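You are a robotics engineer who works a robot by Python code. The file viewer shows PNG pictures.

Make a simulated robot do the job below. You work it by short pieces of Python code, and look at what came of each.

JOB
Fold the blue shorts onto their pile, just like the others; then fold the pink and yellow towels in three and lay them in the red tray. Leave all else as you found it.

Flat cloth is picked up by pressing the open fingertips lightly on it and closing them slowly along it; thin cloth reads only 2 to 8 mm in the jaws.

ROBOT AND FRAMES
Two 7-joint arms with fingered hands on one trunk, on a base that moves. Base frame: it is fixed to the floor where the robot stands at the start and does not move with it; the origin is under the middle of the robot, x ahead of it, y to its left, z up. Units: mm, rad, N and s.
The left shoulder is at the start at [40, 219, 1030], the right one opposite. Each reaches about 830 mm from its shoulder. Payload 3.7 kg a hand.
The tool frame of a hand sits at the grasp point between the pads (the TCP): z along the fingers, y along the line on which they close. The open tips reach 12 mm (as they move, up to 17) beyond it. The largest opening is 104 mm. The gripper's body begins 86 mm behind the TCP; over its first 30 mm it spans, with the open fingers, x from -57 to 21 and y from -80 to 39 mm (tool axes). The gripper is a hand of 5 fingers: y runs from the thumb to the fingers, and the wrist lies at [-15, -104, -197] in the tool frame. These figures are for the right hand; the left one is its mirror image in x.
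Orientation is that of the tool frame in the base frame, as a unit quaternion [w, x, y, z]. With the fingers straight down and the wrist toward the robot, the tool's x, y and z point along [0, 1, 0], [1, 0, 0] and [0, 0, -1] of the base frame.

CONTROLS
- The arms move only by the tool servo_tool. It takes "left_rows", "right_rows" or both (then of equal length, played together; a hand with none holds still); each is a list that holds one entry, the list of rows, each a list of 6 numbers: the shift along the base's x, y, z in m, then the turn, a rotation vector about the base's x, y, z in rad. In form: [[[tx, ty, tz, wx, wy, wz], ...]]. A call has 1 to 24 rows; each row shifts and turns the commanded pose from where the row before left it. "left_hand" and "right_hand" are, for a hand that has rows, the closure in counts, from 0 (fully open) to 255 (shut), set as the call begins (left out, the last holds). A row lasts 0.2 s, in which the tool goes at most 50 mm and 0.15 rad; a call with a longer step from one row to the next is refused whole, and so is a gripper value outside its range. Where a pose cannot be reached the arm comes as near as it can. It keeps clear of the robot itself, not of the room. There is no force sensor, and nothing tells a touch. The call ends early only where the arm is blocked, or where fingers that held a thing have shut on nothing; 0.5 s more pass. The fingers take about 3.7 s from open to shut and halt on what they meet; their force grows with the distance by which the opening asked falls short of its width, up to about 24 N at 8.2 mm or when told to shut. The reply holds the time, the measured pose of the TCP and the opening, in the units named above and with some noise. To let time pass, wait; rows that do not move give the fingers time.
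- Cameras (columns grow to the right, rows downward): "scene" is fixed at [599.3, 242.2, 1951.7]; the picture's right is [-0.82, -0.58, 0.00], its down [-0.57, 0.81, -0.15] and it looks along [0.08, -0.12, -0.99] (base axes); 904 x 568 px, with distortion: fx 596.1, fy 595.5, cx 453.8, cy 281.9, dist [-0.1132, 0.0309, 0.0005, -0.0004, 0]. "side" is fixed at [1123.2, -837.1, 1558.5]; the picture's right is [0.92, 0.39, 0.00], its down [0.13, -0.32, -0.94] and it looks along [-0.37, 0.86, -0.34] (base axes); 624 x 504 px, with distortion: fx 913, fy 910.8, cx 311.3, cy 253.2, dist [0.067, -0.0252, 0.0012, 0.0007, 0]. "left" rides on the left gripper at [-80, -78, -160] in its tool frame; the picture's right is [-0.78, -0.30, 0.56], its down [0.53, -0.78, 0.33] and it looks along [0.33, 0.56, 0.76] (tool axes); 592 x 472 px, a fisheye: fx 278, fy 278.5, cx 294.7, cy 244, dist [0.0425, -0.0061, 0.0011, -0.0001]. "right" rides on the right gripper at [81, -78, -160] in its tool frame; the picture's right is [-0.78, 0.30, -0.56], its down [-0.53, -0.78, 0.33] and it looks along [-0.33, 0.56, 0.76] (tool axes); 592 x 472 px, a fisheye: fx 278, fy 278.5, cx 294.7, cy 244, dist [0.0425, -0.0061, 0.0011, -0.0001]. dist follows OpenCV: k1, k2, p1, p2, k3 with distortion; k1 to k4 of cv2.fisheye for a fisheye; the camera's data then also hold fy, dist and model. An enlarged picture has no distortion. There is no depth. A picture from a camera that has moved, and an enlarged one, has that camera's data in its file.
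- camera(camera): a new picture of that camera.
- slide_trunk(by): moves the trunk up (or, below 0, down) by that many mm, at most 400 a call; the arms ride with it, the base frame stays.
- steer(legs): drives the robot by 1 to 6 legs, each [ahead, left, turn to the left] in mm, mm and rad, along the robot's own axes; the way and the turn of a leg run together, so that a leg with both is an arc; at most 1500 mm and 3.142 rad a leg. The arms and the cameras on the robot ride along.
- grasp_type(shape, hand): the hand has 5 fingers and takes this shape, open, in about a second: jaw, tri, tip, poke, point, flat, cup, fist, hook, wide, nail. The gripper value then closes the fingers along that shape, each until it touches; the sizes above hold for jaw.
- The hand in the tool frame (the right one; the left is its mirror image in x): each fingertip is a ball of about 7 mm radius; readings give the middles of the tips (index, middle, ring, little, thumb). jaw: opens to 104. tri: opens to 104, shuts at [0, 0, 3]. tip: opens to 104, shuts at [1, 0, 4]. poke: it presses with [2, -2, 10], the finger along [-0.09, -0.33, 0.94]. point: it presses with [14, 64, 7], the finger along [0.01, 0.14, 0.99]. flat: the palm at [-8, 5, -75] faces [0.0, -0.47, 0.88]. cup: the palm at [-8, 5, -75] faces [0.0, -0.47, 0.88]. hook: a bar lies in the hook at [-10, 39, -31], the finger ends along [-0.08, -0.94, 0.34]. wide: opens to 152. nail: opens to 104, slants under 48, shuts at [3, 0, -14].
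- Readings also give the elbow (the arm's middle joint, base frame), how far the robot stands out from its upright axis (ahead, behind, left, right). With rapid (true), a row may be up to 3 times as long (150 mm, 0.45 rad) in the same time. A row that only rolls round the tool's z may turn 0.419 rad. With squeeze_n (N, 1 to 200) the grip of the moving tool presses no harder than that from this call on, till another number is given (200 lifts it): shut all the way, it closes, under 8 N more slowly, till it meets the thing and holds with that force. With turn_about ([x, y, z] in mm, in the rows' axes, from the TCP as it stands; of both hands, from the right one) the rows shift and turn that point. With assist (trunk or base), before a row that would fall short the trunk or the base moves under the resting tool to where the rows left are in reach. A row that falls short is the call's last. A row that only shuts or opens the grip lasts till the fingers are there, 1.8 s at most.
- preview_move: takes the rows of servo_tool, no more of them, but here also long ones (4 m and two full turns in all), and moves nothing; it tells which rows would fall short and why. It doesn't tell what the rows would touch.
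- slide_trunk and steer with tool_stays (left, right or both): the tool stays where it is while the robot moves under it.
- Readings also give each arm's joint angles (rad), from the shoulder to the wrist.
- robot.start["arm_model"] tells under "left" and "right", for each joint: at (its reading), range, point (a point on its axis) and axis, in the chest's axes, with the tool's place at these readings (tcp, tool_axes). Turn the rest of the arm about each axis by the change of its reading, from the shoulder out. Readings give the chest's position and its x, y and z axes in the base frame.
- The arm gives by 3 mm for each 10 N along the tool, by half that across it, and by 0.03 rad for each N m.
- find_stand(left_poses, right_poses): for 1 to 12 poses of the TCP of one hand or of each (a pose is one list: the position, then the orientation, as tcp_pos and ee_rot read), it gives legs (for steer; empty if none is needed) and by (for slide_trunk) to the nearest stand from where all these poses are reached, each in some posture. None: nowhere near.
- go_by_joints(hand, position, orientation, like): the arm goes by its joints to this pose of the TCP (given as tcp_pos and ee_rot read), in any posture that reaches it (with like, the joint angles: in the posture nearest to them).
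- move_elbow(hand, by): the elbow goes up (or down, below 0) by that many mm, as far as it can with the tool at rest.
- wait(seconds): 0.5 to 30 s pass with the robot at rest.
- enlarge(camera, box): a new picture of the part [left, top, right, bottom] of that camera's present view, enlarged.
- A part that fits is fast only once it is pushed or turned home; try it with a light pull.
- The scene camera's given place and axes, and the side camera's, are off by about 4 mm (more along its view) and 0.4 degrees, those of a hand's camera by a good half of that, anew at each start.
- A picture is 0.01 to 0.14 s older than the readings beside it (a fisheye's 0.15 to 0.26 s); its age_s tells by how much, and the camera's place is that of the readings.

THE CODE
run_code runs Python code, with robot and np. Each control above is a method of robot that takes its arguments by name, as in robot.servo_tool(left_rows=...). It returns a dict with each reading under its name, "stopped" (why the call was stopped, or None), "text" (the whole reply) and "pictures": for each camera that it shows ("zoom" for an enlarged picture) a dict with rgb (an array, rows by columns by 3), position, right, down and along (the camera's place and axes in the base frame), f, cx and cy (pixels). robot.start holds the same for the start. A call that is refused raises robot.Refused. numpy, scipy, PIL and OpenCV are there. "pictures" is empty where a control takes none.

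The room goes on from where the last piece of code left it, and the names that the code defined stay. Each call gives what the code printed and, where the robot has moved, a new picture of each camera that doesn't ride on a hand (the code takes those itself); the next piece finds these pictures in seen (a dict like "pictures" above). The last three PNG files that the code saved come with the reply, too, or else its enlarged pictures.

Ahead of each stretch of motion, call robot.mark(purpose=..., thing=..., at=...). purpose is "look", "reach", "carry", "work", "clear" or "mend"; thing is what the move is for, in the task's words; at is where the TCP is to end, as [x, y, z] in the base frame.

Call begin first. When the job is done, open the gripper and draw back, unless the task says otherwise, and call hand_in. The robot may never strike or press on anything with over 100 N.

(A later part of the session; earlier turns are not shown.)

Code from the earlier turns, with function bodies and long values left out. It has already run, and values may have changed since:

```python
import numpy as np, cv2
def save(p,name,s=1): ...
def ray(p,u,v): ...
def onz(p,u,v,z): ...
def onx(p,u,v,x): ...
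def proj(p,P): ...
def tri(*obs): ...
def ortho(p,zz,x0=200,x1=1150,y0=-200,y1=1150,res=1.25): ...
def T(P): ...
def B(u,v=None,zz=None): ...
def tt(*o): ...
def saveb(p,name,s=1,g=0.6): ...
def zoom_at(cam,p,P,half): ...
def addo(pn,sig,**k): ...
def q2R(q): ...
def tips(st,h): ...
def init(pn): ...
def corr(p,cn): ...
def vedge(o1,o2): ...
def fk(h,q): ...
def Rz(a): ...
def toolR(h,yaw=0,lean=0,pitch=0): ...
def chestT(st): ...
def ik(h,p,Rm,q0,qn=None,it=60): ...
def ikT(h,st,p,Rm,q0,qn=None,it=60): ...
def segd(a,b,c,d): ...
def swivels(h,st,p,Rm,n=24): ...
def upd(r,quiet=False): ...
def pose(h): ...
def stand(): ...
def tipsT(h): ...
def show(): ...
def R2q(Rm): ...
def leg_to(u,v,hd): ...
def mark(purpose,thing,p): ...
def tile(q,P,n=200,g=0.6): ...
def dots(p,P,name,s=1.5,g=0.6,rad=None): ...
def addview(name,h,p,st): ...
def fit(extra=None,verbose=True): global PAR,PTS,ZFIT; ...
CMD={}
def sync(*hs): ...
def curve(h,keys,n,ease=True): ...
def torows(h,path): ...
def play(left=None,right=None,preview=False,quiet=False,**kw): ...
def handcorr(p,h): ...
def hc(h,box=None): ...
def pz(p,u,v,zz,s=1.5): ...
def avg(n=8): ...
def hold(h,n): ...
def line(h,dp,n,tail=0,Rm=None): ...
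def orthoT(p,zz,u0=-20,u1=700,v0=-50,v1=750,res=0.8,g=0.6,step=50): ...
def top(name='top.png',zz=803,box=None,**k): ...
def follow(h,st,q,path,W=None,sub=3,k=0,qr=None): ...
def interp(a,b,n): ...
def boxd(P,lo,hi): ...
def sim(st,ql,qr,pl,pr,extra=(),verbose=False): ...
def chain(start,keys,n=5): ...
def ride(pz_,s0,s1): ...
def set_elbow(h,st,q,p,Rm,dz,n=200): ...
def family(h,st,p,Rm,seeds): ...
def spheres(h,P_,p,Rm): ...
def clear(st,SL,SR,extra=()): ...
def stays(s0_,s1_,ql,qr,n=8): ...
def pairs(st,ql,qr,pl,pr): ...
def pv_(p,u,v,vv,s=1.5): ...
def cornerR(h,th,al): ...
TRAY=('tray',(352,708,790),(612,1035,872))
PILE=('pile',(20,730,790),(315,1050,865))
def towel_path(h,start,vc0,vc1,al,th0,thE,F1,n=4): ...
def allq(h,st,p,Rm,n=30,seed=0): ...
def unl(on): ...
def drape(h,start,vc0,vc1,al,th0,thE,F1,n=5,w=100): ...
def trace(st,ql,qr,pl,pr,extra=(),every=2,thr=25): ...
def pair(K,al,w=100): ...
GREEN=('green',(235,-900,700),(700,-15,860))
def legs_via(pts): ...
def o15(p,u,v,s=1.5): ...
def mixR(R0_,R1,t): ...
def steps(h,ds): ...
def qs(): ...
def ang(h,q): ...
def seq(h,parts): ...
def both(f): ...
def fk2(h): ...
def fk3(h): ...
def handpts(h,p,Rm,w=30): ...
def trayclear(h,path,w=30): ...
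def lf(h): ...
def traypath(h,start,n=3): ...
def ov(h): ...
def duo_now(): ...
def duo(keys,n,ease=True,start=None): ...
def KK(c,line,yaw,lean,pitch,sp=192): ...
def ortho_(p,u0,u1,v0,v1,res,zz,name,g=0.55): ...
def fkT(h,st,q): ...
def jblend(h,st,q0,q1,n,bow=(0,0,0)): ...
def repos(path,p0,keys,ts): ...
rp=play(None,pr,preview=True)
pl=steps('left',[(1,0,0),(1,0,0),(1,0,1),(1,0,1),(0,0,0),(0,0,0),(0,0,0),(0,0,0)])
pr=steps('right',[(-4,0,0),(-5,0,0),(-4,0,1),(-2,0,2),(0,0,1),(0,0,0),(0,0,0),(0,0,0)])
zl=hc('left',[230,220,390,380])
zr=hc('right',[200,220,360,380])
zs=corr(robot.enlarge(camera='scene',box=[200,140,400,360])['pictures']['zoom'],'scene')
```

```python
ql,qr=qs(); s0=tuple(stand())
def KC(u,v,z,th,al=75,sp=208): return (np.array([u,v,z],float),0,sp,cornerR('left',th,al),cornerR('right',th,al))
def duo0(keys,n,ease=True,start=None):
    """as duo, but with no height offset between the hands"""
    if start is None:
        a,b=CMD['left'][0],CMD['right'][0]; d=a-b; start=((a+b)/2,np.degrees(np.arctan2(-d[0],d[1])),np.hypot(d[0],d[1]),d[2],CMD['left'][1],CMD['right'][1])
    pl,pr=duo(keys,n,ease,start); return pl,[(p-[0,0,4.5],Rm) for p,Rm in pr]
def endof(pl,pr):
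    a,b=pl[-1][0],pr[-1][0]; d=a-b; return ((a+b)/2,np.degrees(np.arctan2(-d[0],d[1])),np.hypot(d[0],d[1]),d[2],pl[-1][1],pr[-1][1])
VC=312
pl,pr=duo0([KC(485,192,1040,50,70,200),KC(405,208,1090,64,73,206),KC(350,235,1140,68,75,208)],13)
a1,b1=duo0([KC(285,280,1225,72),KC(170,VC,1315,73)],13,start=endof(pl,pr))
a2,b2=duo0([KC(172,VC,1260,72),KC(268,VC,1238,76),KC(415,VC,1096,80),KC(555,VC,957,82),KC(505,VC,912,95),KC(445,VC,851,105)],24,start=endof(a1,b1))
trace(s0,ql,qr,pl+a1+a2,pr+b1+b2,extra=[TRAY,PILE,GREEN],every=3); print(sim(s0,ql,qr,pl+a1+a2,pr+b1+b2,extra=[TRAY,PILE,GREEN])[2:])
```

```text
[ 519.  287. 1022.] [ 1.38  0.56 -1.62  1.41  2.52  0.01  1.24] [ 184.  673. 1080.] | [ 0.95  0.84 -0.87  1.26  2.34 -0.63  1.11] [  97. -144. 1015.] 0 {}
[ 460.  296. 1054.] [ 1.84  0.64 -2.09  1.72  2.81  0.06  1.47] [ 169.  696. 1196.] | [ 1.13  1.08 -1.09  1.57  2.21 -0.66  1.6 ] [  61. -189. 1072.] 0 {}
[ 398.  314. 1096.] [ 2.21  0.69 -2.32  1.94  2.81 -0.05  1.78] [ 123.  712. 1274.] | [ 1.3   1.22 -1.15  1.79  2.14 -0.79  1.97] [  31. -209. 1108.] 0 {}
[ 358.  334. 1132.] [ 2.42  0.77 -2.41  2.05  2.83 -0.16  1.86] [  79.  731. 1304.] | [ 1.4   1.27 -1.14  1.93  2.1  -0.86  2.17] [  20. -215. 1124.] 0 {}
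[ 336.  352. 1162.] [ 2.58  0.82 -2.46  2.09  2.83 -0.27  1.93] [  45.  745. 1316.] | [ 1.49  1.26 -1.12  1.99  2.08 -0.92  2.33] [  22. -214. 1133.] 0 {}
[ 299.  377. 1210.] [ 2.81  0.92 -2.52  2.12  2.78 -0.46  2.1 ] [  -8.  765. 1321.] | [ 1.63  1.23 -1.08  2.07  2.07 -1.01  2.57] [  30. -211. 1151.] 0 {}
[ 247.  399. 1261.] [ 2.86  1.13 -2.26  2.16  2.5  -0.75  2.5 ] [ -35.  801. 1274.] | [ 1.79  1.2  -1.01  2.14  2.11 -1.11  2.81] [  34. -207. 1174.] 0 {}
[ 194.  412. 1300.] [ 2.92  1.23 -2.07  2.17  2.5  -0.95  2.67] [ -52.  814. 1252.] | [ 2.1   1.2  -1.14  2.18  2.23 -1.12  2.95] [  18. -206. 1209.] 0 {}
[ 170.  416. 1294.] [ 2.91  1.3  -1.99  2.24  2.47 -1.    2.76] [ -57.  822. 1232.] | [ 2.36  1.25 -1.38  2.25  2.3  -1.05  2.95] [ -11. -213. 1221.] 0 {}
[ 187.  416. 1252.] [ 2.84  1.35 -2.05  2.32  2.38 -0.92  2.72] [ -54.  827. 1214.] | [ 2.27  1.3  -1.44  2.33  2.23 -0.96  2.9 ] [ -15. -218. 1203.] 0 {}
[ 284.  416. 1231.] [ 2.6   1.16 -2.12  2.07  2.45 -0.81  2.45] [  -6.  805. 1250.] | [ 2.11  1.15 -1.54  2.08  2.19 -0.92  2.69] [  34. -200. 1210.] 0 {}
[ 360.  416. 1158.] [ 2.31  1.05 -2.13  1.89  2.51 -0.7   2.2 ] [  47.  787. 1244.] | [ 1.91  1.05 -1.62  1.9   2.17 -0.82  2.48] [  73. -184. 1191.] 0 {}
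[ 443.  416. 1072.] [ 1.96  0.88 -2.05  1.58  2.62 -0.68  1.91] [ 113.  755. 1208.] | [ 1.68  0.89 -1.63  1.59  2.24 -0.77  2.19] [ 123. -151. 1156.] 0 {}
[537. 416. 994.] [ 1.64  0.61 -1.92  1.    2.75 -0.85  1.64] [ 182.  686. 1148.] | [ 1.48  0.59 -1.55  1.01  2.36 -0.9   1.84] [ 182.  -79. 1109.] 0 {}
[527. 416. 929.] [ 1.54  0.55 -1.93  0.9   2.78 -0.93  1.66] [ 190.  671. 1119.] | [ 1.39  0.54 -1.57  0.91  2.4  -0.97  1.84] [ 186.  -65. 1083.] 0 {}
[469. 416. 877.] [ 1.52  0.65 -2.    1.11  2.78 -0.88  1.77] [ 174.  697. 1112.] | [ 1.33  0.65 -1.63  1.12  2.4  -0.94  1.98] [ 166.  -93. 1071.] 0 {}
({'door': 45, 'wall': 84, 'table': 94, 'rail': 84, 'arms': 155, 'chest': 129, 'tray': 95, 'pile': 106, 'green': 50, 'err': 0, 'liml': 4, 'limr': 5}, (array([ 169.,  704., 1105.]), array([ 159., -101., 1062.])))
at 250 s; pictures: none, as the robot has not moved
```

```python
def KC2(u,v,z,thl,all_,thr,alr,sp=208): return (np.array([u,v,z],float),0,sp,cornerR('left',thl,all_),cornerR('right',thr,alr))
for name,K1 in [('a',[KC2(520,192,1020,33,84,40,68,197),KC2(470,205,1048,42,88,52,72,202),KC2(405,228,1090,56,86,64,75,206),KC2(350,255,1140,64,82,68,75,208)]),
                ('b',[KC2(520,192,1020,30,80,40,68,197),KC2(470,210,1048,36,84,52,72,202),KC2(405,235,1090,50,84,64,75,206),KC2(350,260,1140,60,82,68,75,208)])]:
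    pl,pr=duo0(K1,14)
    a1,b1=duo0([KC2(280,292,1230,68,78,72,75),KC(170,VC,1315,73)],12,start=endof(pl,pr))
    a2,b2=duo0([KC(172,VC,1260,72),KC(268,VC,1238,76),KC(415,VC,1096,80),KC(555,VC,957,82),KC(505,VC,912,95),KC(445,VC,851,105)],24,start=endof(a1,b1))
    print(name); trace(s0,ql,qr,pl+a1+a2,pr+b1+b2,extra=[TRAY,PILE,GREEN],every=5); print(sim(s0,ql,qr,pl+a1+a2,pr+b1+b2,extra=[TRAY,PILE,GREEN])[2:])
```

```text
a
[ 503.  295. 1028.] [ 1.48  0.6  -1.64  1.38  2.36 -0.26  1.26] [ 183.  683. 1108.] | [ 0.99  0.92 -0.95  1.36  2.29 -0.61  1.26] [  87. -160. 1031.] 0 {}
[ 397.  334. 1096.] [ 2.    0.83 -2.04  1.82  2.42 -0.36  1.8 ] [ 121.  743. 1222.] | [ 1.34  1.18 -1.18  1.8   2.1  -0.79  2.01] [  44. -204. 1110.] 0 {}
[ 343.  364. 1151.] [ 2.3   0.97 -2.17  2.01  2.44 -0.45  2.06] [  62.  773. 1255.] | [ 1.49  1.23 -1.17  2.    2.04 -0.87  2.34] [  31. -211. 1132.] 0 {}
[ 273.  398. 1237.] [ 2.69  1.13 -2.21  2.13  2.45 -0.69  2.35] [ -13.  801. 1264.] | [ 1.75  1.2  -1.08  2.12  2.07 -1.04  2.73] [  38. -206. 1167.] 0 {}
[ 182.  415. 1308.] [ 2.91  1.25 -2.01  2.17  2.5  -0.99  2.71] [ -54.  816. 1247.] | [ 2.29  1.21 -1.3   2.19  2.29 -1.09  2.95] [   3. -207. 1225.] 0 {}
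[ 187.  416. 1252.] [ 2.83  1.35 -2.05  2.32  2.38 -0.92  2.72] [ -54.  827. 1214.] | [ 2.3   1.3  -1.47  2.33  2.23 -0.95  2.89] [ -16. -218. 1204.] 0 {}
[ 335.  416. 1187.] [ 2.41  1.09 -2.13  1.95  2.48 -0.74  2.29] [  28.  794. 1249.] | [ 2.01  1.09 -1.62  1.96  2.19 -0.84  2.55] [  58. -190. 1203.] 0 {}
[ 478.  416. 1045.] [ 1.84  0.8  -2.    1.4   2.67 -0.72  1.82] [ 139.  735. 1189.] | [ 1.62  0.79 -1.63  1.41  2.3  -0.79  2.06] [ 145. -130. 1144.] 0 {}
[527. 416. 929.] [ 1.54  0.56 -1.93  0.9   2.78 -0.93  1.66] [ 190.  672. 1119.] | [ 1.4   0.54 -1.59  0.91  2.42 -0.97  1.83] [ 187.  -65. 1085.] 0 {}
[445. 416. 851.] [ 1.49  0.67 -2.03  1.17  2.78 -0.87  1.79] [ 169.  704. 1104.] | [ 1.31  0.67 -1.68  1.18  2.43 -0.92  2.  ] [ 160. -100. 1065.] 0 {'table': (16, 17)}
({'door': 45, 'wall': 84, 'table': 94, 'rail': 84, 'arms': 155, 'chest': 129, 'tray': 95, 'pile': 106, 'green': 50, 'err': 0, 'liml': 5, 'limr': 5}, (array([ 169.,  704., 1104.]), array([ 160., -100., 1065.])))
b
[ 491.  302. 1035.] [ 1.46  0.65 -1.65  1.48  2.37 -0.15  1.22] [ 173.  697. 1104.] | [ 1.03  0.96 -1.01  1.43  2.26 -0.61  1.36] [  82. -168. 1044.] 0 {}
[ 395.  343. 1098.] [ 2.06  0.86 -2.13  1.88  2.5  -0.22  1.66] [ 111.  749. 1229.] | [ 1.35  1.18 -1.2   1.82  2.08 -0.78  2.05] [  46. -203. 1111.] 0 {}
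[ 343.  368. 1151.] [ 2.38  0.96 -2.28  2.03  2.56 -0.37  1.89] [  55.  771. 1268.] | [ 1.5   1.23 -1.18  2.    2.03 -0.86  2.35] [  33. -210. 1134.] 0 {}
[ 273.  398. 1237.] [ 2.84  1.08 -2.4   2.13  2.6  -0.64  2.23] [ -26.  793. 1286.] | [ 1.76  1.2  -1.09  2.12  2.07 -1.04  2.73] [  37. -206. 1168.] 0 {}
[ 181.  415. 1308.] [ 2.9   1.25 -1.99  2.17  2.5  -1.    2.71] [ -53.  816. 1246.] | [ 2.3   1.21 -1.31  2.18  2.29 -1.09  2.94] [   2. -207. 1225.] 0 {}
[ 187.  416. 1252.] [ 2.85  1.35 -2.07  2.32  2.38 -0.91  2.71] [ -55.  827. 1215.] | [ 2.31  1.31 -1.48  2.33  2.24 -0.95  2.89] [ -17. -218. 1205.] 0 {}
[ 335.  416. 1187.] [ 2.42  1.08 -2.14  1.95  2.49 -0.73  2.28] [  27.  793. 1251.] | [ 2.02  1.09 -1.63  1.96  2.19 -0.84  2.54] [  58. -189. 1204.] 0 {}
[ 478.  416. 1045.] [ 1.85  0.8  -2.01  1.4   2.68 -0.72  1.81] [ 139.  735. 1191.] | [ 1.62  0.79 -1.64  1.41  2.31 -0.79  2.06] [ 145. -130. 1145.] 0 {}
[527. 416. 929.] [ 1.54  0.55 -1.94  0.9   2.79 -0.93  1.66] [ 190.  671. 1119.] | [ 1.4   0.54 -1.6   0.91  2.43 -0.96  1.83] [ 187.  -65. 1086.] 0 {}
[445. 416. 851.] [ 1.49  0.67 -2.04  1.17  2.79 -0.87  1.79] [ 169.  703. 1105.] | [ 1.31  0.67 -1.69  1.18  2.43 -0.92  2.  ] [ 160. -100. 1066.] 0 {'table': (16, 17)}
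({'door': 45, 'wall': 84, 'table': 94, 'rail': 84, 'arms': 155, 'chest': 129, 'tray': 95, 'pile': 104, 'green': 50, 'err': 0, 'liml': 4, 'limr': 6}, (array([ 169.,  703., 1105.]), array([ 160., -100., 1066.])))
at 250 s; pictures: none, as the robot has not moved
```

```python
K1=[KC2(520,192,1020,36,82,40,68,197),KC2(470,205,1048,48,86,52,72,202),KC2(405,226,1088,62,84,64,75,206),KC2(365,244,1115,66,82,68,75,208)]
pl,pr=duo0(K1,14)
print(sim(s0,ql,qr,pl,pr,extra=[TRAY,PILE,GREEN]))
rp=play(pl,pr,preview=True)
if 'every row is in reach' in rp['text']:
    mark('carry','yellow towel',(170,208,1315))
    r=play(pl,pr)
```

```text
(array([ 2.18131059,  0.88985168, -2.15721791,  1.94009657,  2.47941576,
       -0.3947446 ,  1.97553449]), array([ 1.39708622,  1.23121953, -1.18448093,  1.92318201,  2.07030974,
       -0.82407223,  2.18060493]), {'door': 197, 'wall': 105, 'table': 139, 'rail': 97, 'arms': 155, 'chest': 164, 'tray': 165, 'pile': 106, 'green': 78, 'err': 0, 'liml': 38, 'limr': 46}, (array([  92.,  756., 1248.]), array([  31., -210., 1120.])))
every row is in reach
left fingertips at the last pose, as now bent (base frame): [[685.0, 341.0, 1116.0], [667.0, 336.0, 1110.0], [653.0, 334.0, 1104.0], [637.0, 341.0, 1095.0], [676.0, 339.0, 1124.0]]
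right fingertips at the last pose, as now bent (base frame): [[724.0, 144.0, 1113.0], [707.0, 144.0, 1108.0], [690.0, 141.0, 1106.0], [677.0, 130.0, 1096.0], [713.0, 142.0, 1122.0]]
t 253.5 stand [-1.2990e+02  3.0290e+02 -2.0000e-01  1.1336e+03]
  left tcp [ 365.8  348.2 1114.8] w 0.0 elbow [  93.  762. 1238.] q [ 2.13  0.9  -2.08  1.95  2.37 -0.41  2.07]
  right tcp [ 364.6  140.7 1115. ] w 0.0 elbow [  30. -210. 1121.] q [ 1.4   1.25 -1.18  1.94  2.07 -0.83  2.19]
    left off cmd [ 0.8  0.2 -0.2] [-0.1 -0.2  0.1]
    right off cmd [-0.4  0.7  0. ] [-0.2  0.2 -0.1]
at 254 s; pictures: scene, side
```

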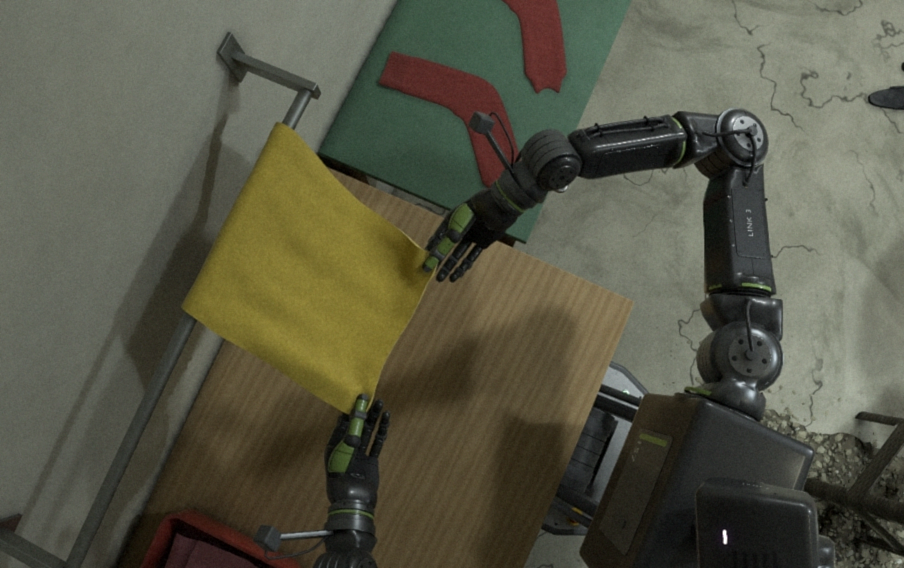

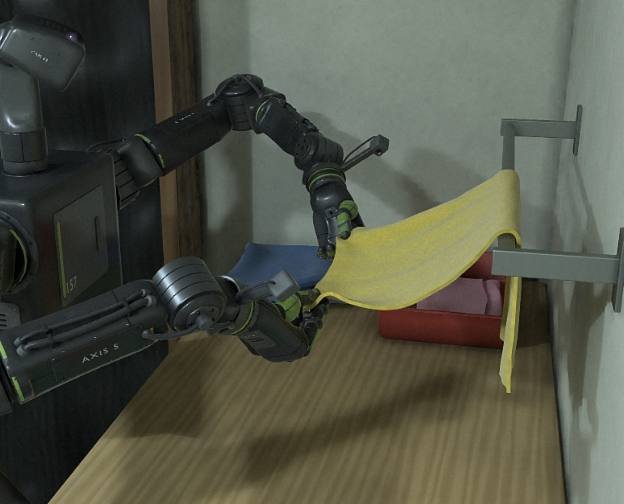

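```python
ql,qr=qs(); s0=tuple(stand())
pl,pr=duo0([KC2(310,258,1132,67,81,68,75,208),KC2(262,284,1205,69,78,70,75,210),KC(172,VC,1312,72,75,212)],18)
print(sim(s0,ql,qr,pl,pr,extra=[TRAY,PILE,GREEN])); trace(s0,ql,qr,pl,pr,every=3)
rp=play(pl,pr,preview=True)
if 'every row is in reach' in rp['text']:
    r=play(pl,pr)
```

```text
(array([ 2.93169951,  1.27032262, -1.98645046,  2.18375992,  2.4985689 ,
       -1.01609923,  2.7339785 ]), array([ 2.26896407,  1.21387704, -1.23409325,  2.19768286,  2.28644013,
       -1.11238619,  2.97095504]), {'door': 55, 'wall': 195, 'table': 277, 'rail': 178, 'arms': 176, 'chest': 142, 'tray': 321, 'pile': 277, 'green': 221, 'err': 0, 'liml': 4, 'limr': 3}, (array([ -57.,  818., 1242.]), array([   3., -208., 1221.])))
[ 330.  356. 1123.] [ 2.25  0.98 -2.16  2.08  2.33 -0.4   2.16] [  67.  775. 1245.] | [ 1.41  1.31 -1.17  2.06  2.05 -0.8   2.27] [   9. -219. 1125.] 0 {}
[ 294.  370. 1148.] [ 2.42  1.07 -2.22  2.19  2.3  -0.45  2.28] [  30.  792. 1251.] | [ 1.48  1.35 -1.14  2.18  2.03 -0.83  2.43] [  -4. -223. 1134.] 0 {}
[ 264.  388. 1202.] [ 2.62  1.16 -2.2   2.22  2.34 -0.62  2.42] [  -8.  805. 1250.] | [ 1.63  1.31 -1.07  2.22  2.05 -0.95  2.64] [   8. -219. 1149.] 0 {}
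[ 228.  402. 1249.] [ 2.79  1.23 -2.15  2.23  2.4  -0.78  2.54] [ -36.  814. 1245.] | [ 1.77  1.26 -0.99  2.23  2.1  -1.06  2.82] [  18. -214. 1167.] 0 {}
[ 195.  412. 1287.] [ 2.91  1.26 -2.1   2.21  2.47 -0.92  2.65] [ -53.  817. 1244.] | [ 1.9   1.2  -0.94  2.22  2.16 -1.15  2.97] [  27. -207. 1187.] 0 {}
[ 172.  418. 1312.] [ 2.93  1.27 -1.99  2.18  2.5  -1.02  2.73] [ -57.  818. 1242.] | [ 2.27  1.21 -1.23  2.2   2.29 -1.11  2.97] [   3. -208. 1221.] 0 {}
every row is in reach
left fingertips at the last pose, as now bent (base frame): [[482.0, 374.0, 1312.0], [465.0, 367.0, 1308.0], [451.0, 363.0, 1303.0], [434.0, 367.0, 1296.0], [475.0, 371.0, 1321.0]]
right fingertips at the last pose, as now bent (base frame): [[522.0, 171.0, 1309.0], [504.0, 172.0, 1306.0], [487.0, 169.0, 1304.0], [473.0, 158.0, 1296.0], [512.0, 169.0, 1317.0]]
t 258.7 stand [-1.2990e+02  3.0290e+02 -2.0000e-01  1.1339e+03]
  left tcp [ 172.8  418.9 1312. ] w 0.0 elbow [ -38.  822. 1232.] q [ 2.67  1.28 -1.69  2.18  2.43 -1.06  2.81]
  right tcp [ 171.8  207.5 1312.1] w 0.0 elbow [  14. -205. 1214.] q [ 2.17  1.21 -1.11  2.2   2.26 -1.15  3.  ]
    left off cmd [0.8 0.9 0. ] [ 0.1  0.1 -0. ]
    right off cmd [-0.2  1.5  0.1] [-0.  -0.   0.2]
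at 259 s; pictures: scene, side
```

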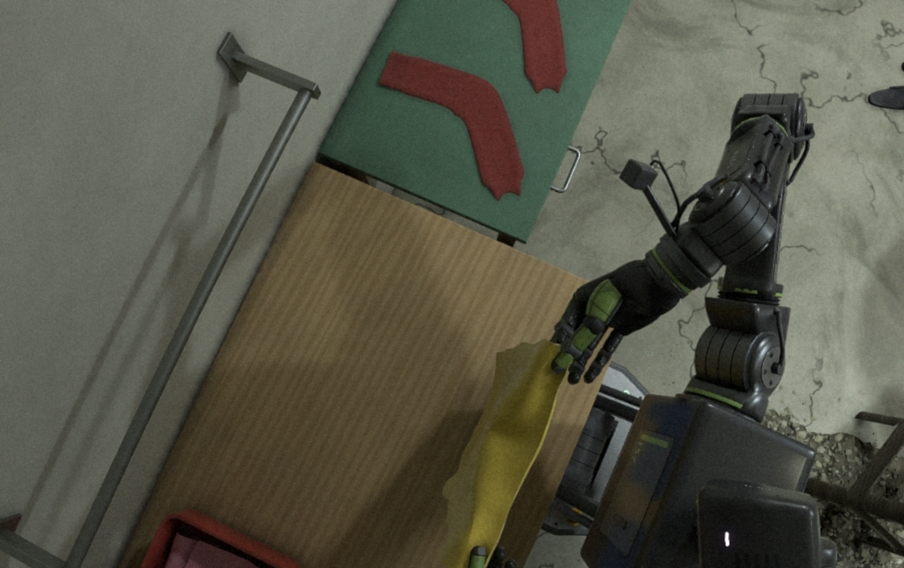

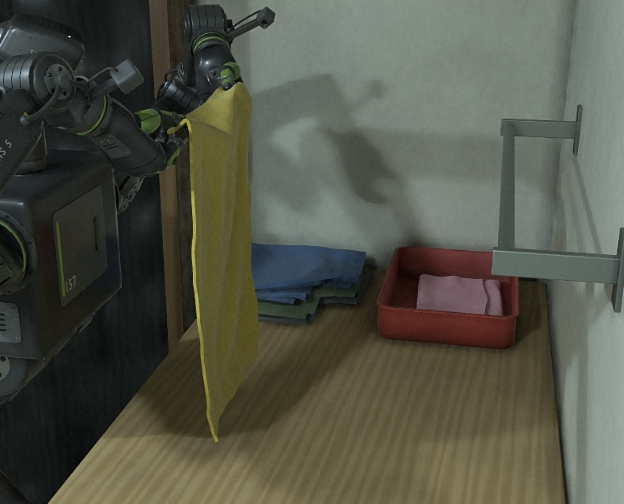

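```python
z1=corr(robot.enlarge(camera='side',box=[150,310,310,470])['pictures']['zoom'],'side'); saveb(z1,'z1.png',1,0.6)
z2=corr(robot.enlarge(camera='scene',box=[400,310,640,568])['pictures']['zoom'],'scene'); saveb(z2,'z2.png',1,0.6)
z3=corr(robot.enlarge(camera='side',box=[130,40,290,200])['pictures']['zoom'],'side'); saveb(z3,'z3.png',1,0.6)
```

```text
at 262 s; pictures: z1.png, z2.png, z3.png
```

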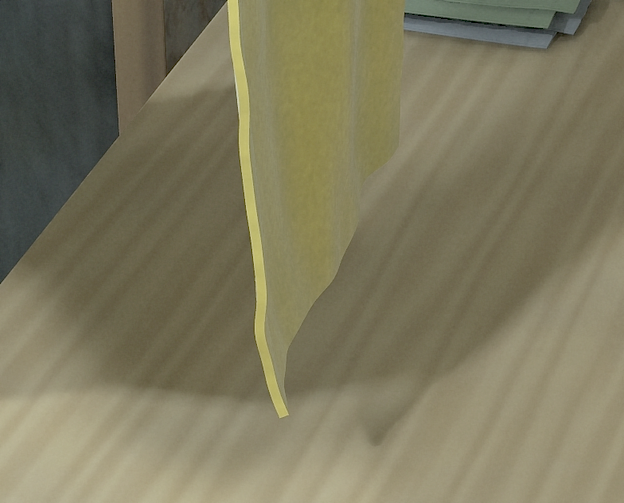

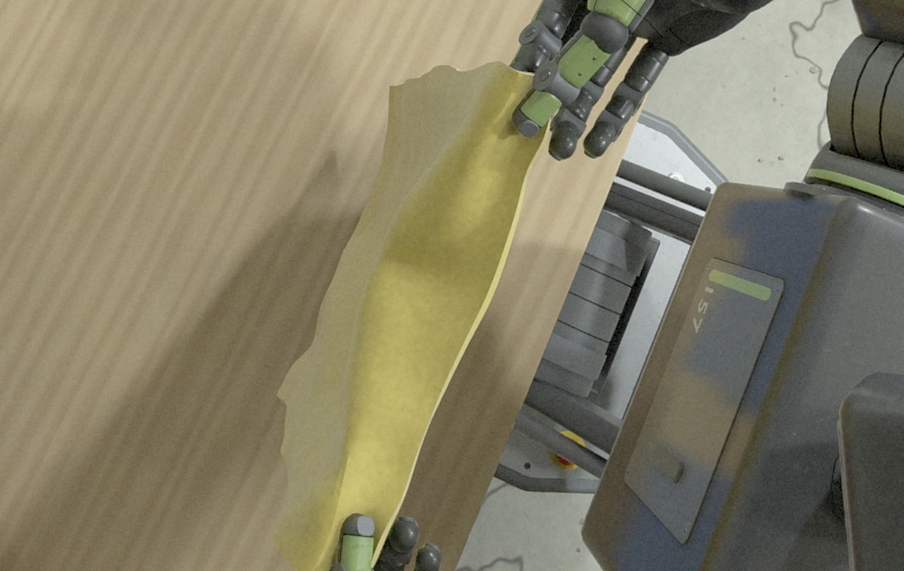

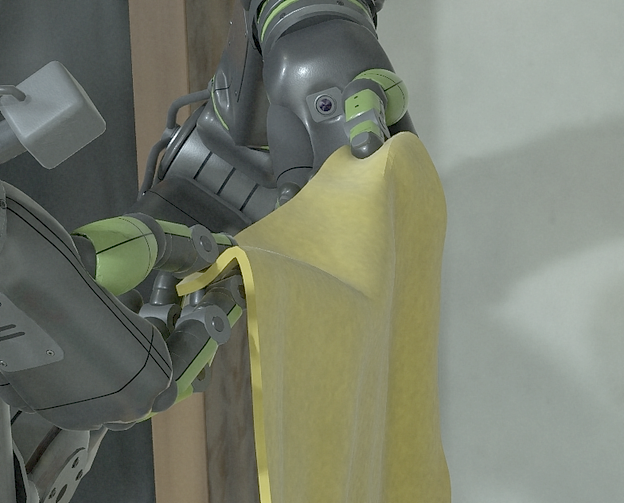

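```python
print('R bottom',tt((z1,284,416),(z2,390,87)),'L bottom',pv_(z1,399,150,450,1),pz(z2,277,396,845,1))
E=[(178,290),(208,278),(228,256),(240,252),(249,275),(254,350),(258,420),(266,500)]
P=np.array([pv_(z3,a,b,187,1) for a,b in E]); print(P)
E2=[(233,5),(244,120),(259,270),(260,335),(284,416)]
P2=np.array([pv_(z1,a,b,187,1) for a,b in E2]); print(P2)
A=np.vstack([P,P2]); print(np.linalg.norm(np.diff(A,axis=0),axis=1).sum())
```

```text
R bottom (array([213., 198., 851.]), [1.0, 1.0]) L bottom [198.8 450.  861. ] [195.7 471.6 845. ]
[[ 160.2  187.  1303.4]
 [ 173.3  187.  1308.9]
 [ 182.2  187.  1318.2]
 [ 187.3  187.  1320.1]
 [ 190.7  187.  1310.9]
 [ 191.3  187.  1280.2]
 [ 191.7  187.  1251. ]
 [ 193.5  187.  1217.2]]
[[ 199.8  187.  1059. ]
 [ 202.6  187.  1004.7]
 [ 206.6  187.   931.4]
 [ 205.8  187.   898.4]
 [ 215.6  187.   857.9]]
496.87238325532536
at 262 s; pictures: none, as the robot has not moved
```

```python
ql,qr=qs(); s0=tuple(stand())
pl,pr=duo0([KC(175,VC,1285,72,75,212),KC(184,VC,1263,72,75,212),KC(228,VC,1254,74,75,212),KC(272,VC,1241,76,75,212)],10)
print(sim(s0,ql,qr,pl,pr,extra=[TRAY,PILE,GREEN])[2:])
rp=play(pl,pr,preview=True)
if 'every row is in reach' in rp['text']:
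    mark('work','yellow towel',(440,205,851))
    r=play(pl,pr)
    z1=corr(robot.enlarge(camera='side',box=[190,330,390,504])['pictures']['zoom'],'side'); saveb(z1,'z1.png',1,0.6)
    zl=hc('left',[90,80,230,220]); saveb(zl,'zl.png',1,0.6)
```

```text
({'door': 54, 'wall': 185, 'table': 289, 'rail': 277, 'arms': 178, 'chest': 136, 'tray': 403, 'pile': 267, 'green': 318, 'err': 0, 'liml': 20, 'limr': 2}, (array([   0.,  812., 1227.]), array([  42., -200., 1192.])))
every row is in reach
left fingertips at the last pose, as now bent (base frame): [[580.0, 393.0, 1241.0], [563.0, 386.0, 1238.0], [548.0, 382.0, 1234.0], [531.0, 386.0, 1228.0], [573.0, 390.0, 1249.0]]
right fingertips at the last pose, as now bent (base frame): [[620.0, 190.0, 1238.0], [602.0, 191.0, 1235.0], [585.0, 188.0, 1235.0], [570.0, 177.0, 1228.0], [610.0, 188.0, 1247.0]]
t 264.5 stand [-1.2990e+02  3.0290e+02 -2.0000e-01  1.1342e+03]
  left tcp [ 272.5  418.7 1240.9] w 0.0 elbow [1.000e+00 8.140e+02 1.228e+03] q [ 2.41  1.21 -1.83  2.09  2.34 -0.9   2.59]
  right tcp [ 271.5  207.1 1241.2] w 0.0 elbow [  43. -199. 1191.] q [ 1.94  1.17 -1.27  2.1   2.13 -1.02  2.78]
    left off cmd [ 0.5  0.7 -0.1] [-0.1 -0.1  0.3]
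    right off cmd [-0.5  1.1  0.2] [-0.1 -0.1 -0. ]
at 266 s; pictures: scene, side, z1.png, zl.png
```

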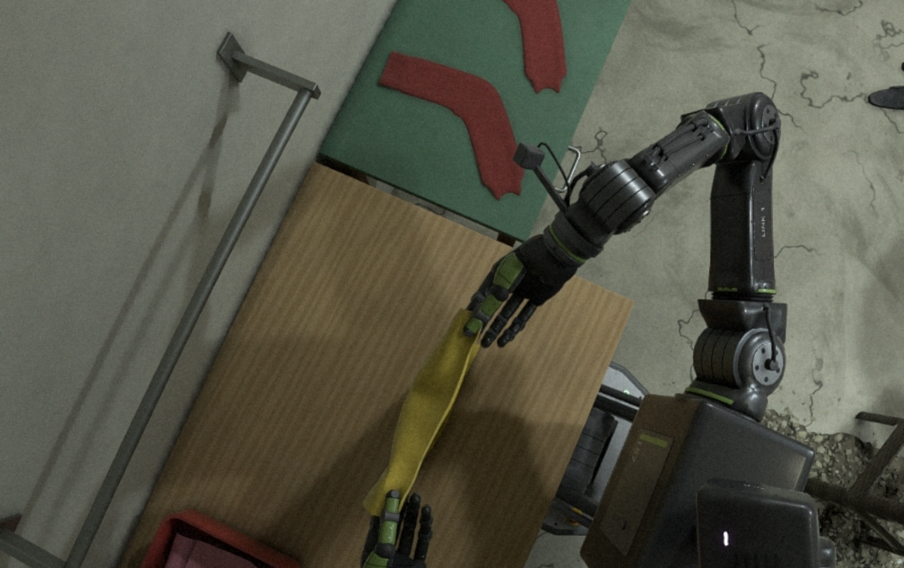

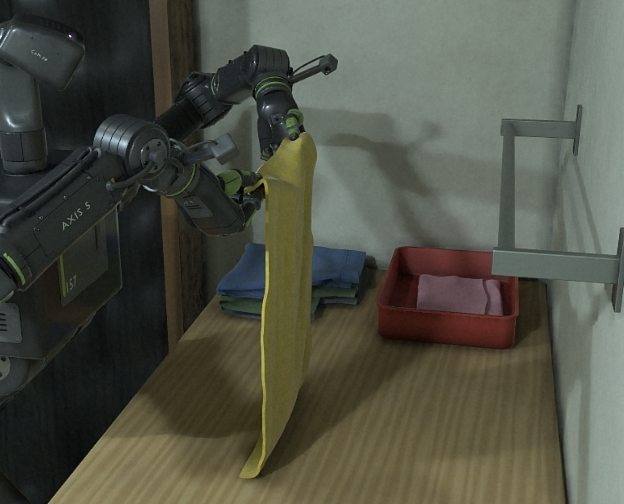

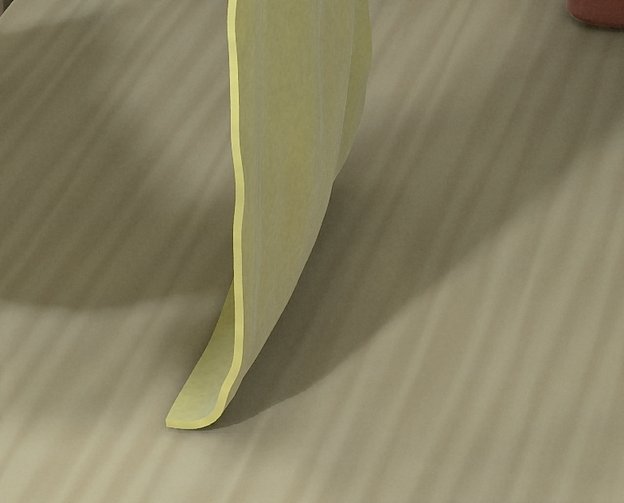

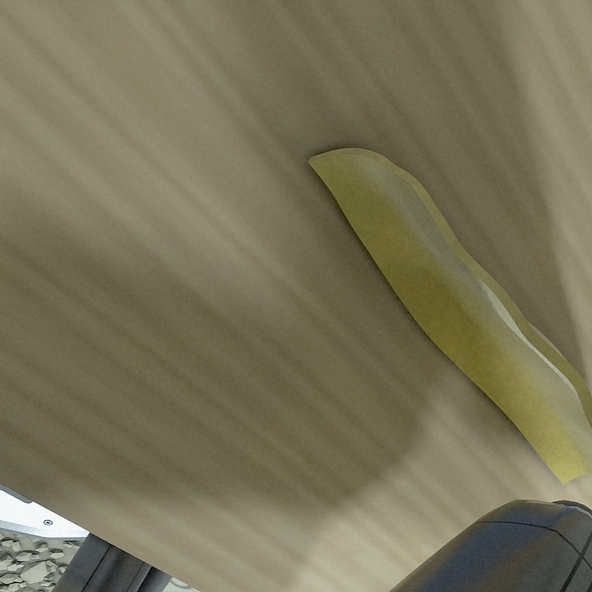

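```python
print('tip R',pz(z1,167,425,802,1),'tip L',pz(zl,309,160,802,1))
ql,qr=qs(); s0=tuple(stand())
pl,pr=duo0([KC(414,VC,1098,80,75,213),KC(555,VC,956,82,75,214)],16)
print(sim(s0,ql,qr,pl,pr,extra=[TRAY,PILE,GREEN])[2:])
rp=play(pl,pr,preview=True)
if 'every row is in reach' in rp['text']:
    r=play(pl,pr)
    z1=corr(robot.enlarge(camera='side',box=[220,290,580,504])['pictures']['zoom'],'side'); saveb(z1,'z1.png',1.4,0.6)
    top(u0=180,u1=680,v0=100,v1=520,res=0.6,zz=803,box=[190,220,520,520])
```

```text
tip R [240.9 190.4 802. ] tip L [249.3 459.5 802. ]
({'door': 97, 'wall': 84, 'table': 180, 'rail': 93, 'arms': 178, 'chest': 186, 'tray': 158, 'pile': 185, 'green': 126, 'err': 0, 'liml': 23, 'limr': 25}, (array([ 193.,  663., 1107.]), array([ 191.,  -50., 1073.])))
every row is in reach
left fingertips at the last pose, as now bent (base frame): [[858.0, 448.0, 955.0], [840.0, 441.0, 954.0], [826.0, 437.0, 952.0], [807.0, 441.0, 947.0], [852.0, 446.0, 964.0]]
right fingertips at the last pose, as now bent (base frame): [[897.0, 243.0, 952.0], [879.0, 243.0, 951.0], [862.0, 240.0, 953.0], [847.0, 230.0, 948.0], [888.0, 241.0, 962.0]]
t 269.5 stand [-1.2990e+02  3.0290e+02 -2.0000e-01  1.1344e+03]
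  left tcp [555.5 419.1 955.4] w 0.0 elbow [ 189.  672. 1092.] q [ 1.42  0.55 -1.55  0.84  2.43 -0.96  1.69]
  right tcp [553.1 205.2 955.8] w 0.0 elbow [ 188.  -60. 1072.] q [ 1.33  0.54 -1.34  0.89  2.21 -0.98  1.8 ]
    left off cmd [ 0.5  0.1 -0.6] [ 0.2 -0.3 -0.1]
    right off cmd [-1.9  0.2 -0.2] [-0.1 -0.2  0. ]
at 270 s; pictures: scene, side, z1.png, top.png
```

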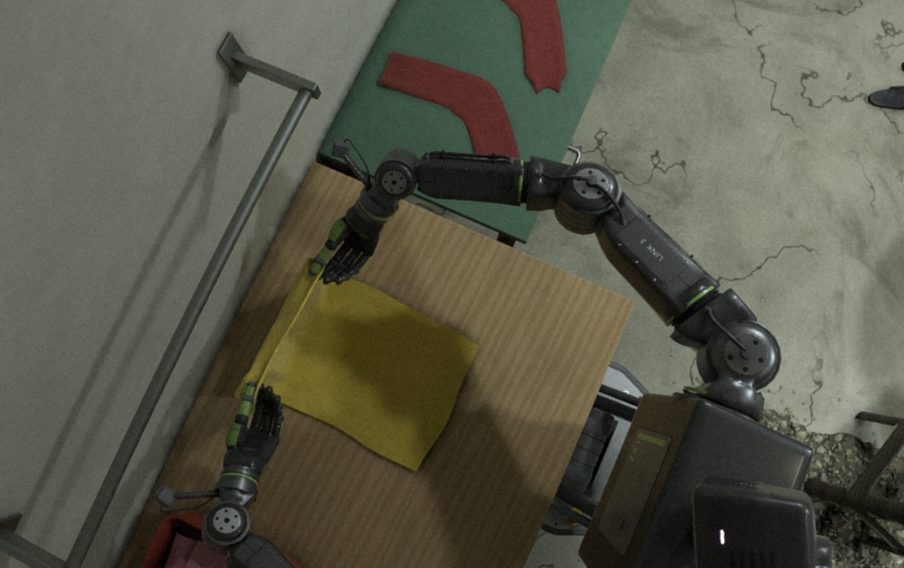

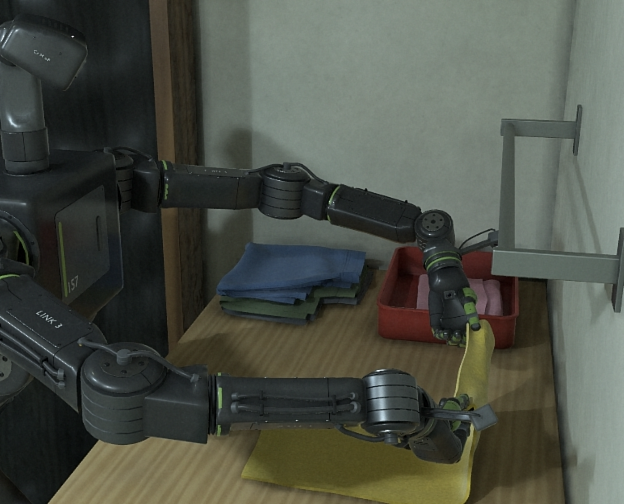

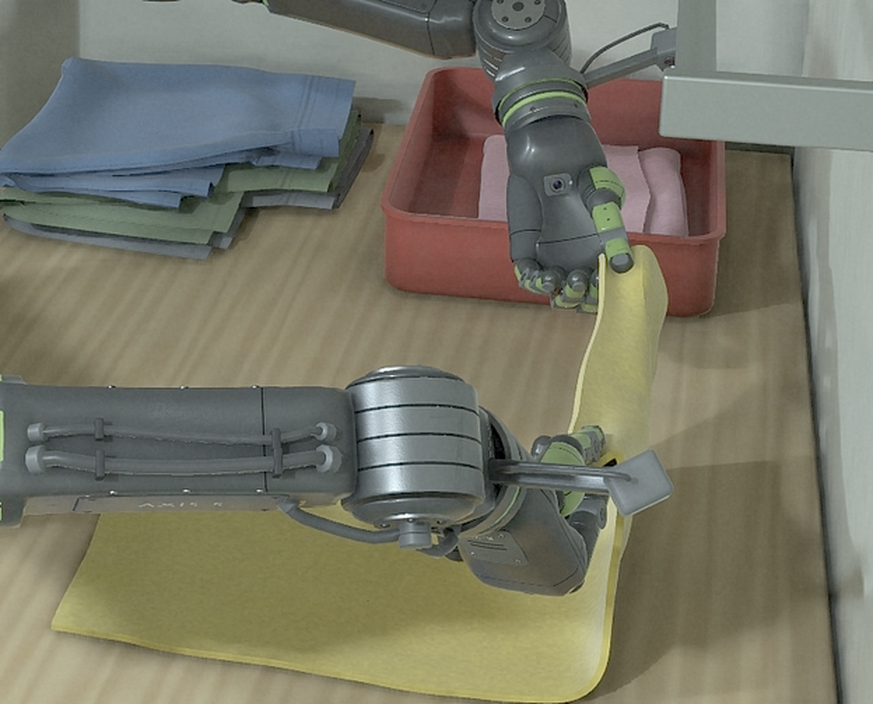

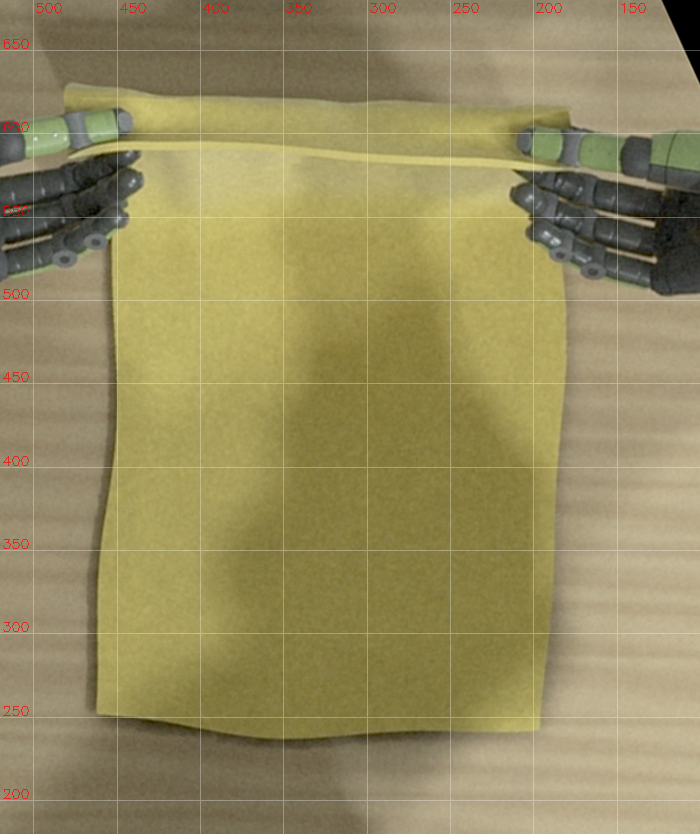

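```python
ql,qr=qs(); s0=tuple(stand())
kl=[((508,418,910),cornerR('left',95,75)),((459,418.5,852),cornerR('left',105,75))]
kr=[((503,202,910),cornerR('right',95,75)),((451,200,852),cornerR('right',105,75))]
pl=curve('left',kl,11); pr=curve('right',kr,11)
print(sim(s0,ql,qr,pl,pr,extra=[TRAY,PILE,GREEN])[2:])
rp=play(pl,pr,preview=True)
if 'every row is in reach' in rp['text']:
    r=play(pl,pr)
    top(u0=180,u1=680,v0=100,v1=520,res=0.6,zz=808,box=[190,220,520,520])
    zl=hc('left'); saveb(zl,'zl.png',1.5,0.7); zr=hc('right'); saveb(zr,'zr.png',1.5,0.7)
```

```text
({'door': 287, 'wall': 88, 'table': 95, 'rail': 142, 'arms': 180, 'chest': 187, 'tray': 94, 'pile': 126, 'green': 46, 'err': 0, 'liml': 40, 'limr': 61}, (array([ 163.,  702., 1066.]), array([ 153.,  -98., 1040.])))
every row is in reach
left fingertips at the last pose, as now bent (base frame): [[763.0, 429.0, 848.0], [746.0, 422.0, 855.0], [732.0, 418.0, 859.0], [713.0, 422.0, 861.0], [760.0, 427.0, 859.0]]
right fingertips at the last pose, as now bent (base frame): [[794.0, 218.0, 845.0], [777.0, 218.0, 852.0], [762.0, 216.0, 860.0], [746.0, 205.0, 861.0], [789.0, 217.0, 858.0]]
t 272.7 stand [-1.2990e+02  3.0290e+02 -2.0000e-01  1.1341e+03]
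  left tcp [459.3 418.  851.5] w 0.0 elbow [ 162.  707. 1068.] q [ 1.32  0.68 -1.68  1.11  2.46 -0.97  1.95]
  right tcp [450.4 200.8 851.8] w 0.0 elbow [ 151. -102. 1043.] q [ 1.2   0.7  -1.46  1.17  2.26 -1.    2.07]
    left off cmd [ 0.3 -0.5 -0.5] [ 0.1 -0.2  0. ]
    right off cmd [-0.6  0.8 -0.2] [ 0.2  0.  -0. ]
at 273 s; pictures: scene, side, top.png, zl.png, zr.png
```

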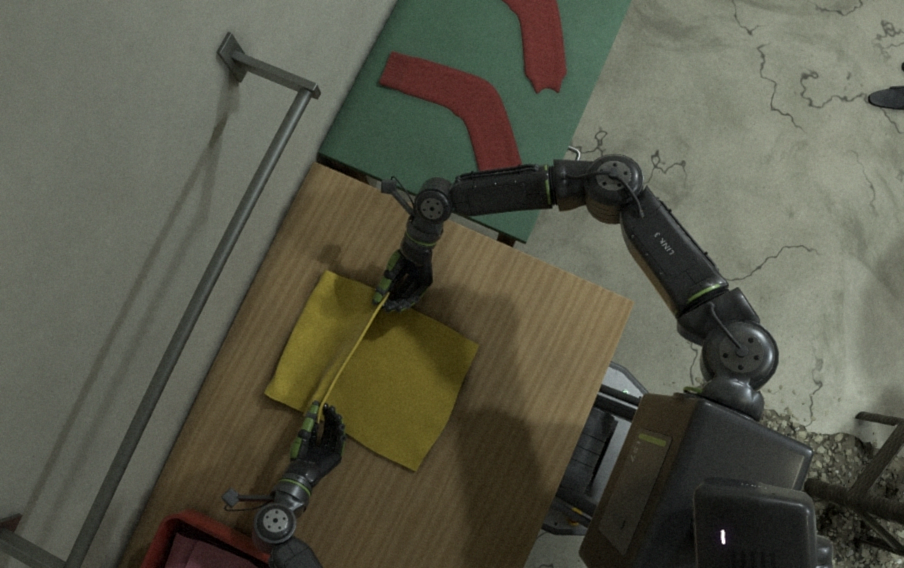

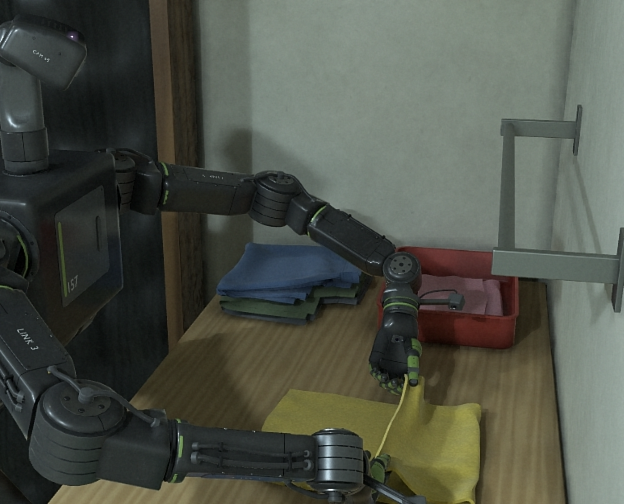

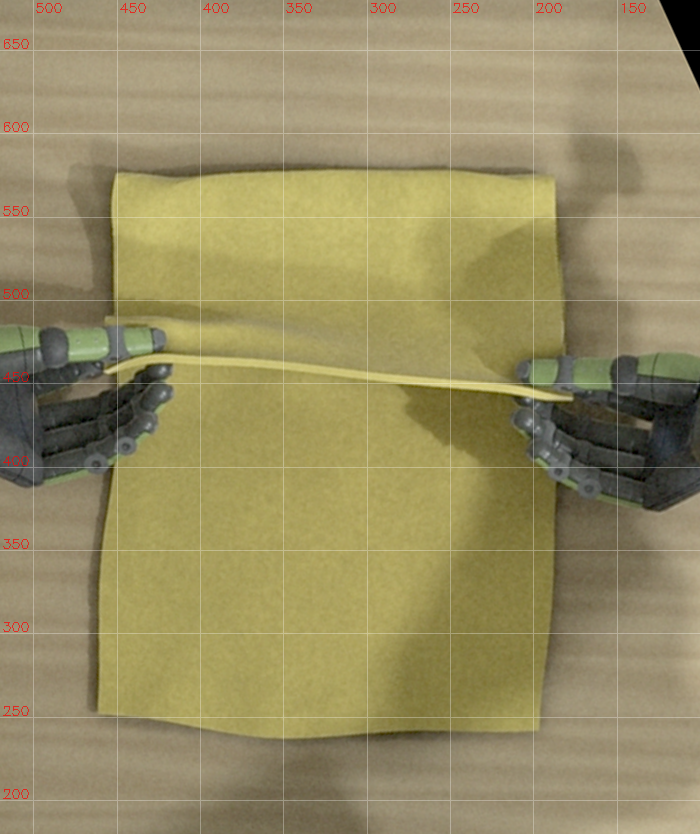

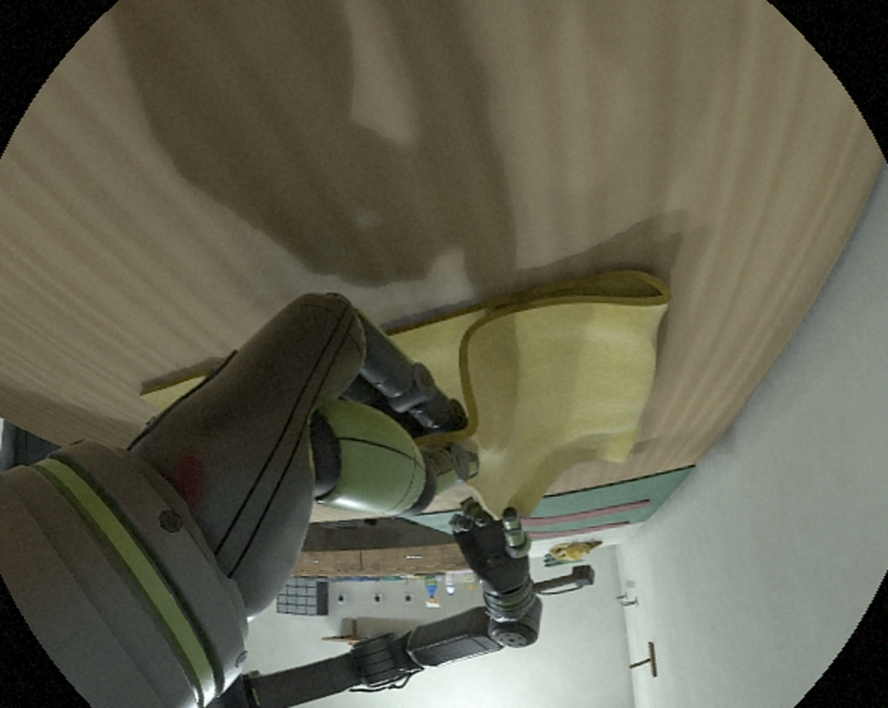

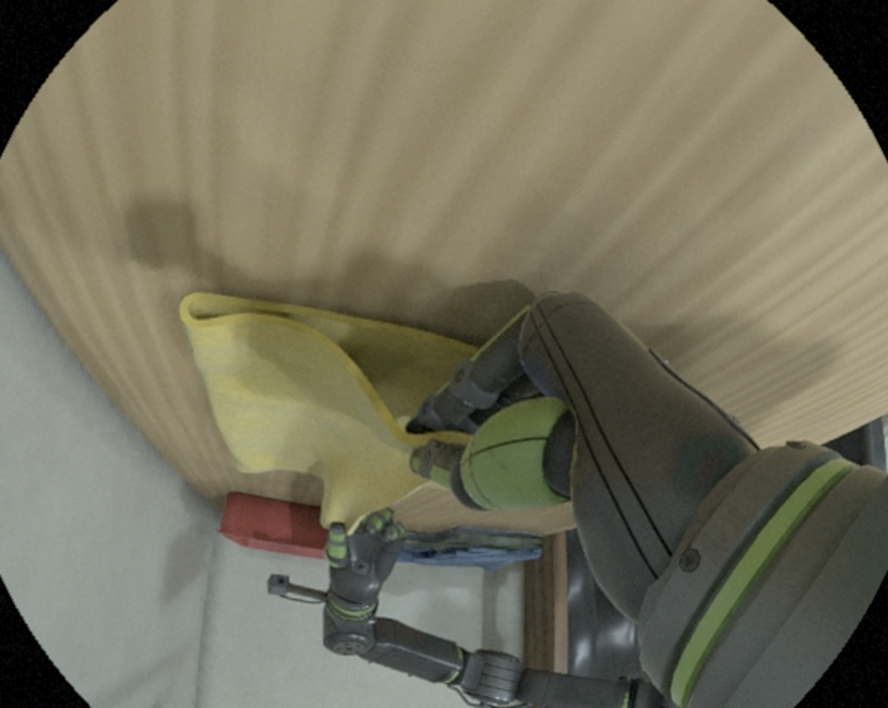

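```python
r=play(curve('left',[((446,419,851),None)],3),curve('right',[((451,201,851),None)],3),quiet=True)
mark('clear','yellow towel',(438,153,860))
pl1=seq('left',[([((442,420,855),None)],4,False),([((428,470,860),None)],4,True)])
pr1=seq('right',[([((449,200,854),None)],4,False),([((438,153,860),None)],4,True)])
r=play(pl1,pr1,left_hand=195,right_hand=195)
top(u0=180,u1=680,v0=100,v1=520,res=0.6,zz=808,box=[190,220,520,520])
```

```text
t 276.0 stand [-1.299e+02  3.029e+02 -2.000e-01  1.134e+03]
  left tcp [428.3 471.1 859.5] w 24.8 elbow [ 126.  750. 1074.] q [ 1.31  0.85 -1.66  1.24  2.44 -1.    1.93]
  right tcp [436.9 153.3 859.8] w 25.6 elbow [ 130. -129. 1048.] q [ 1.18  0.81 -1.43  1.21  2.28 -1.07  2.02]
    left off cmd [ 0.3  1.1 -0.5] [ 0.1 -0.2  0. ]
    right off cmd [-1.1  0.3 -0.2] [ 0.2  0.  -0. ]
at 276 s; pictures: scene, side, top.png
```

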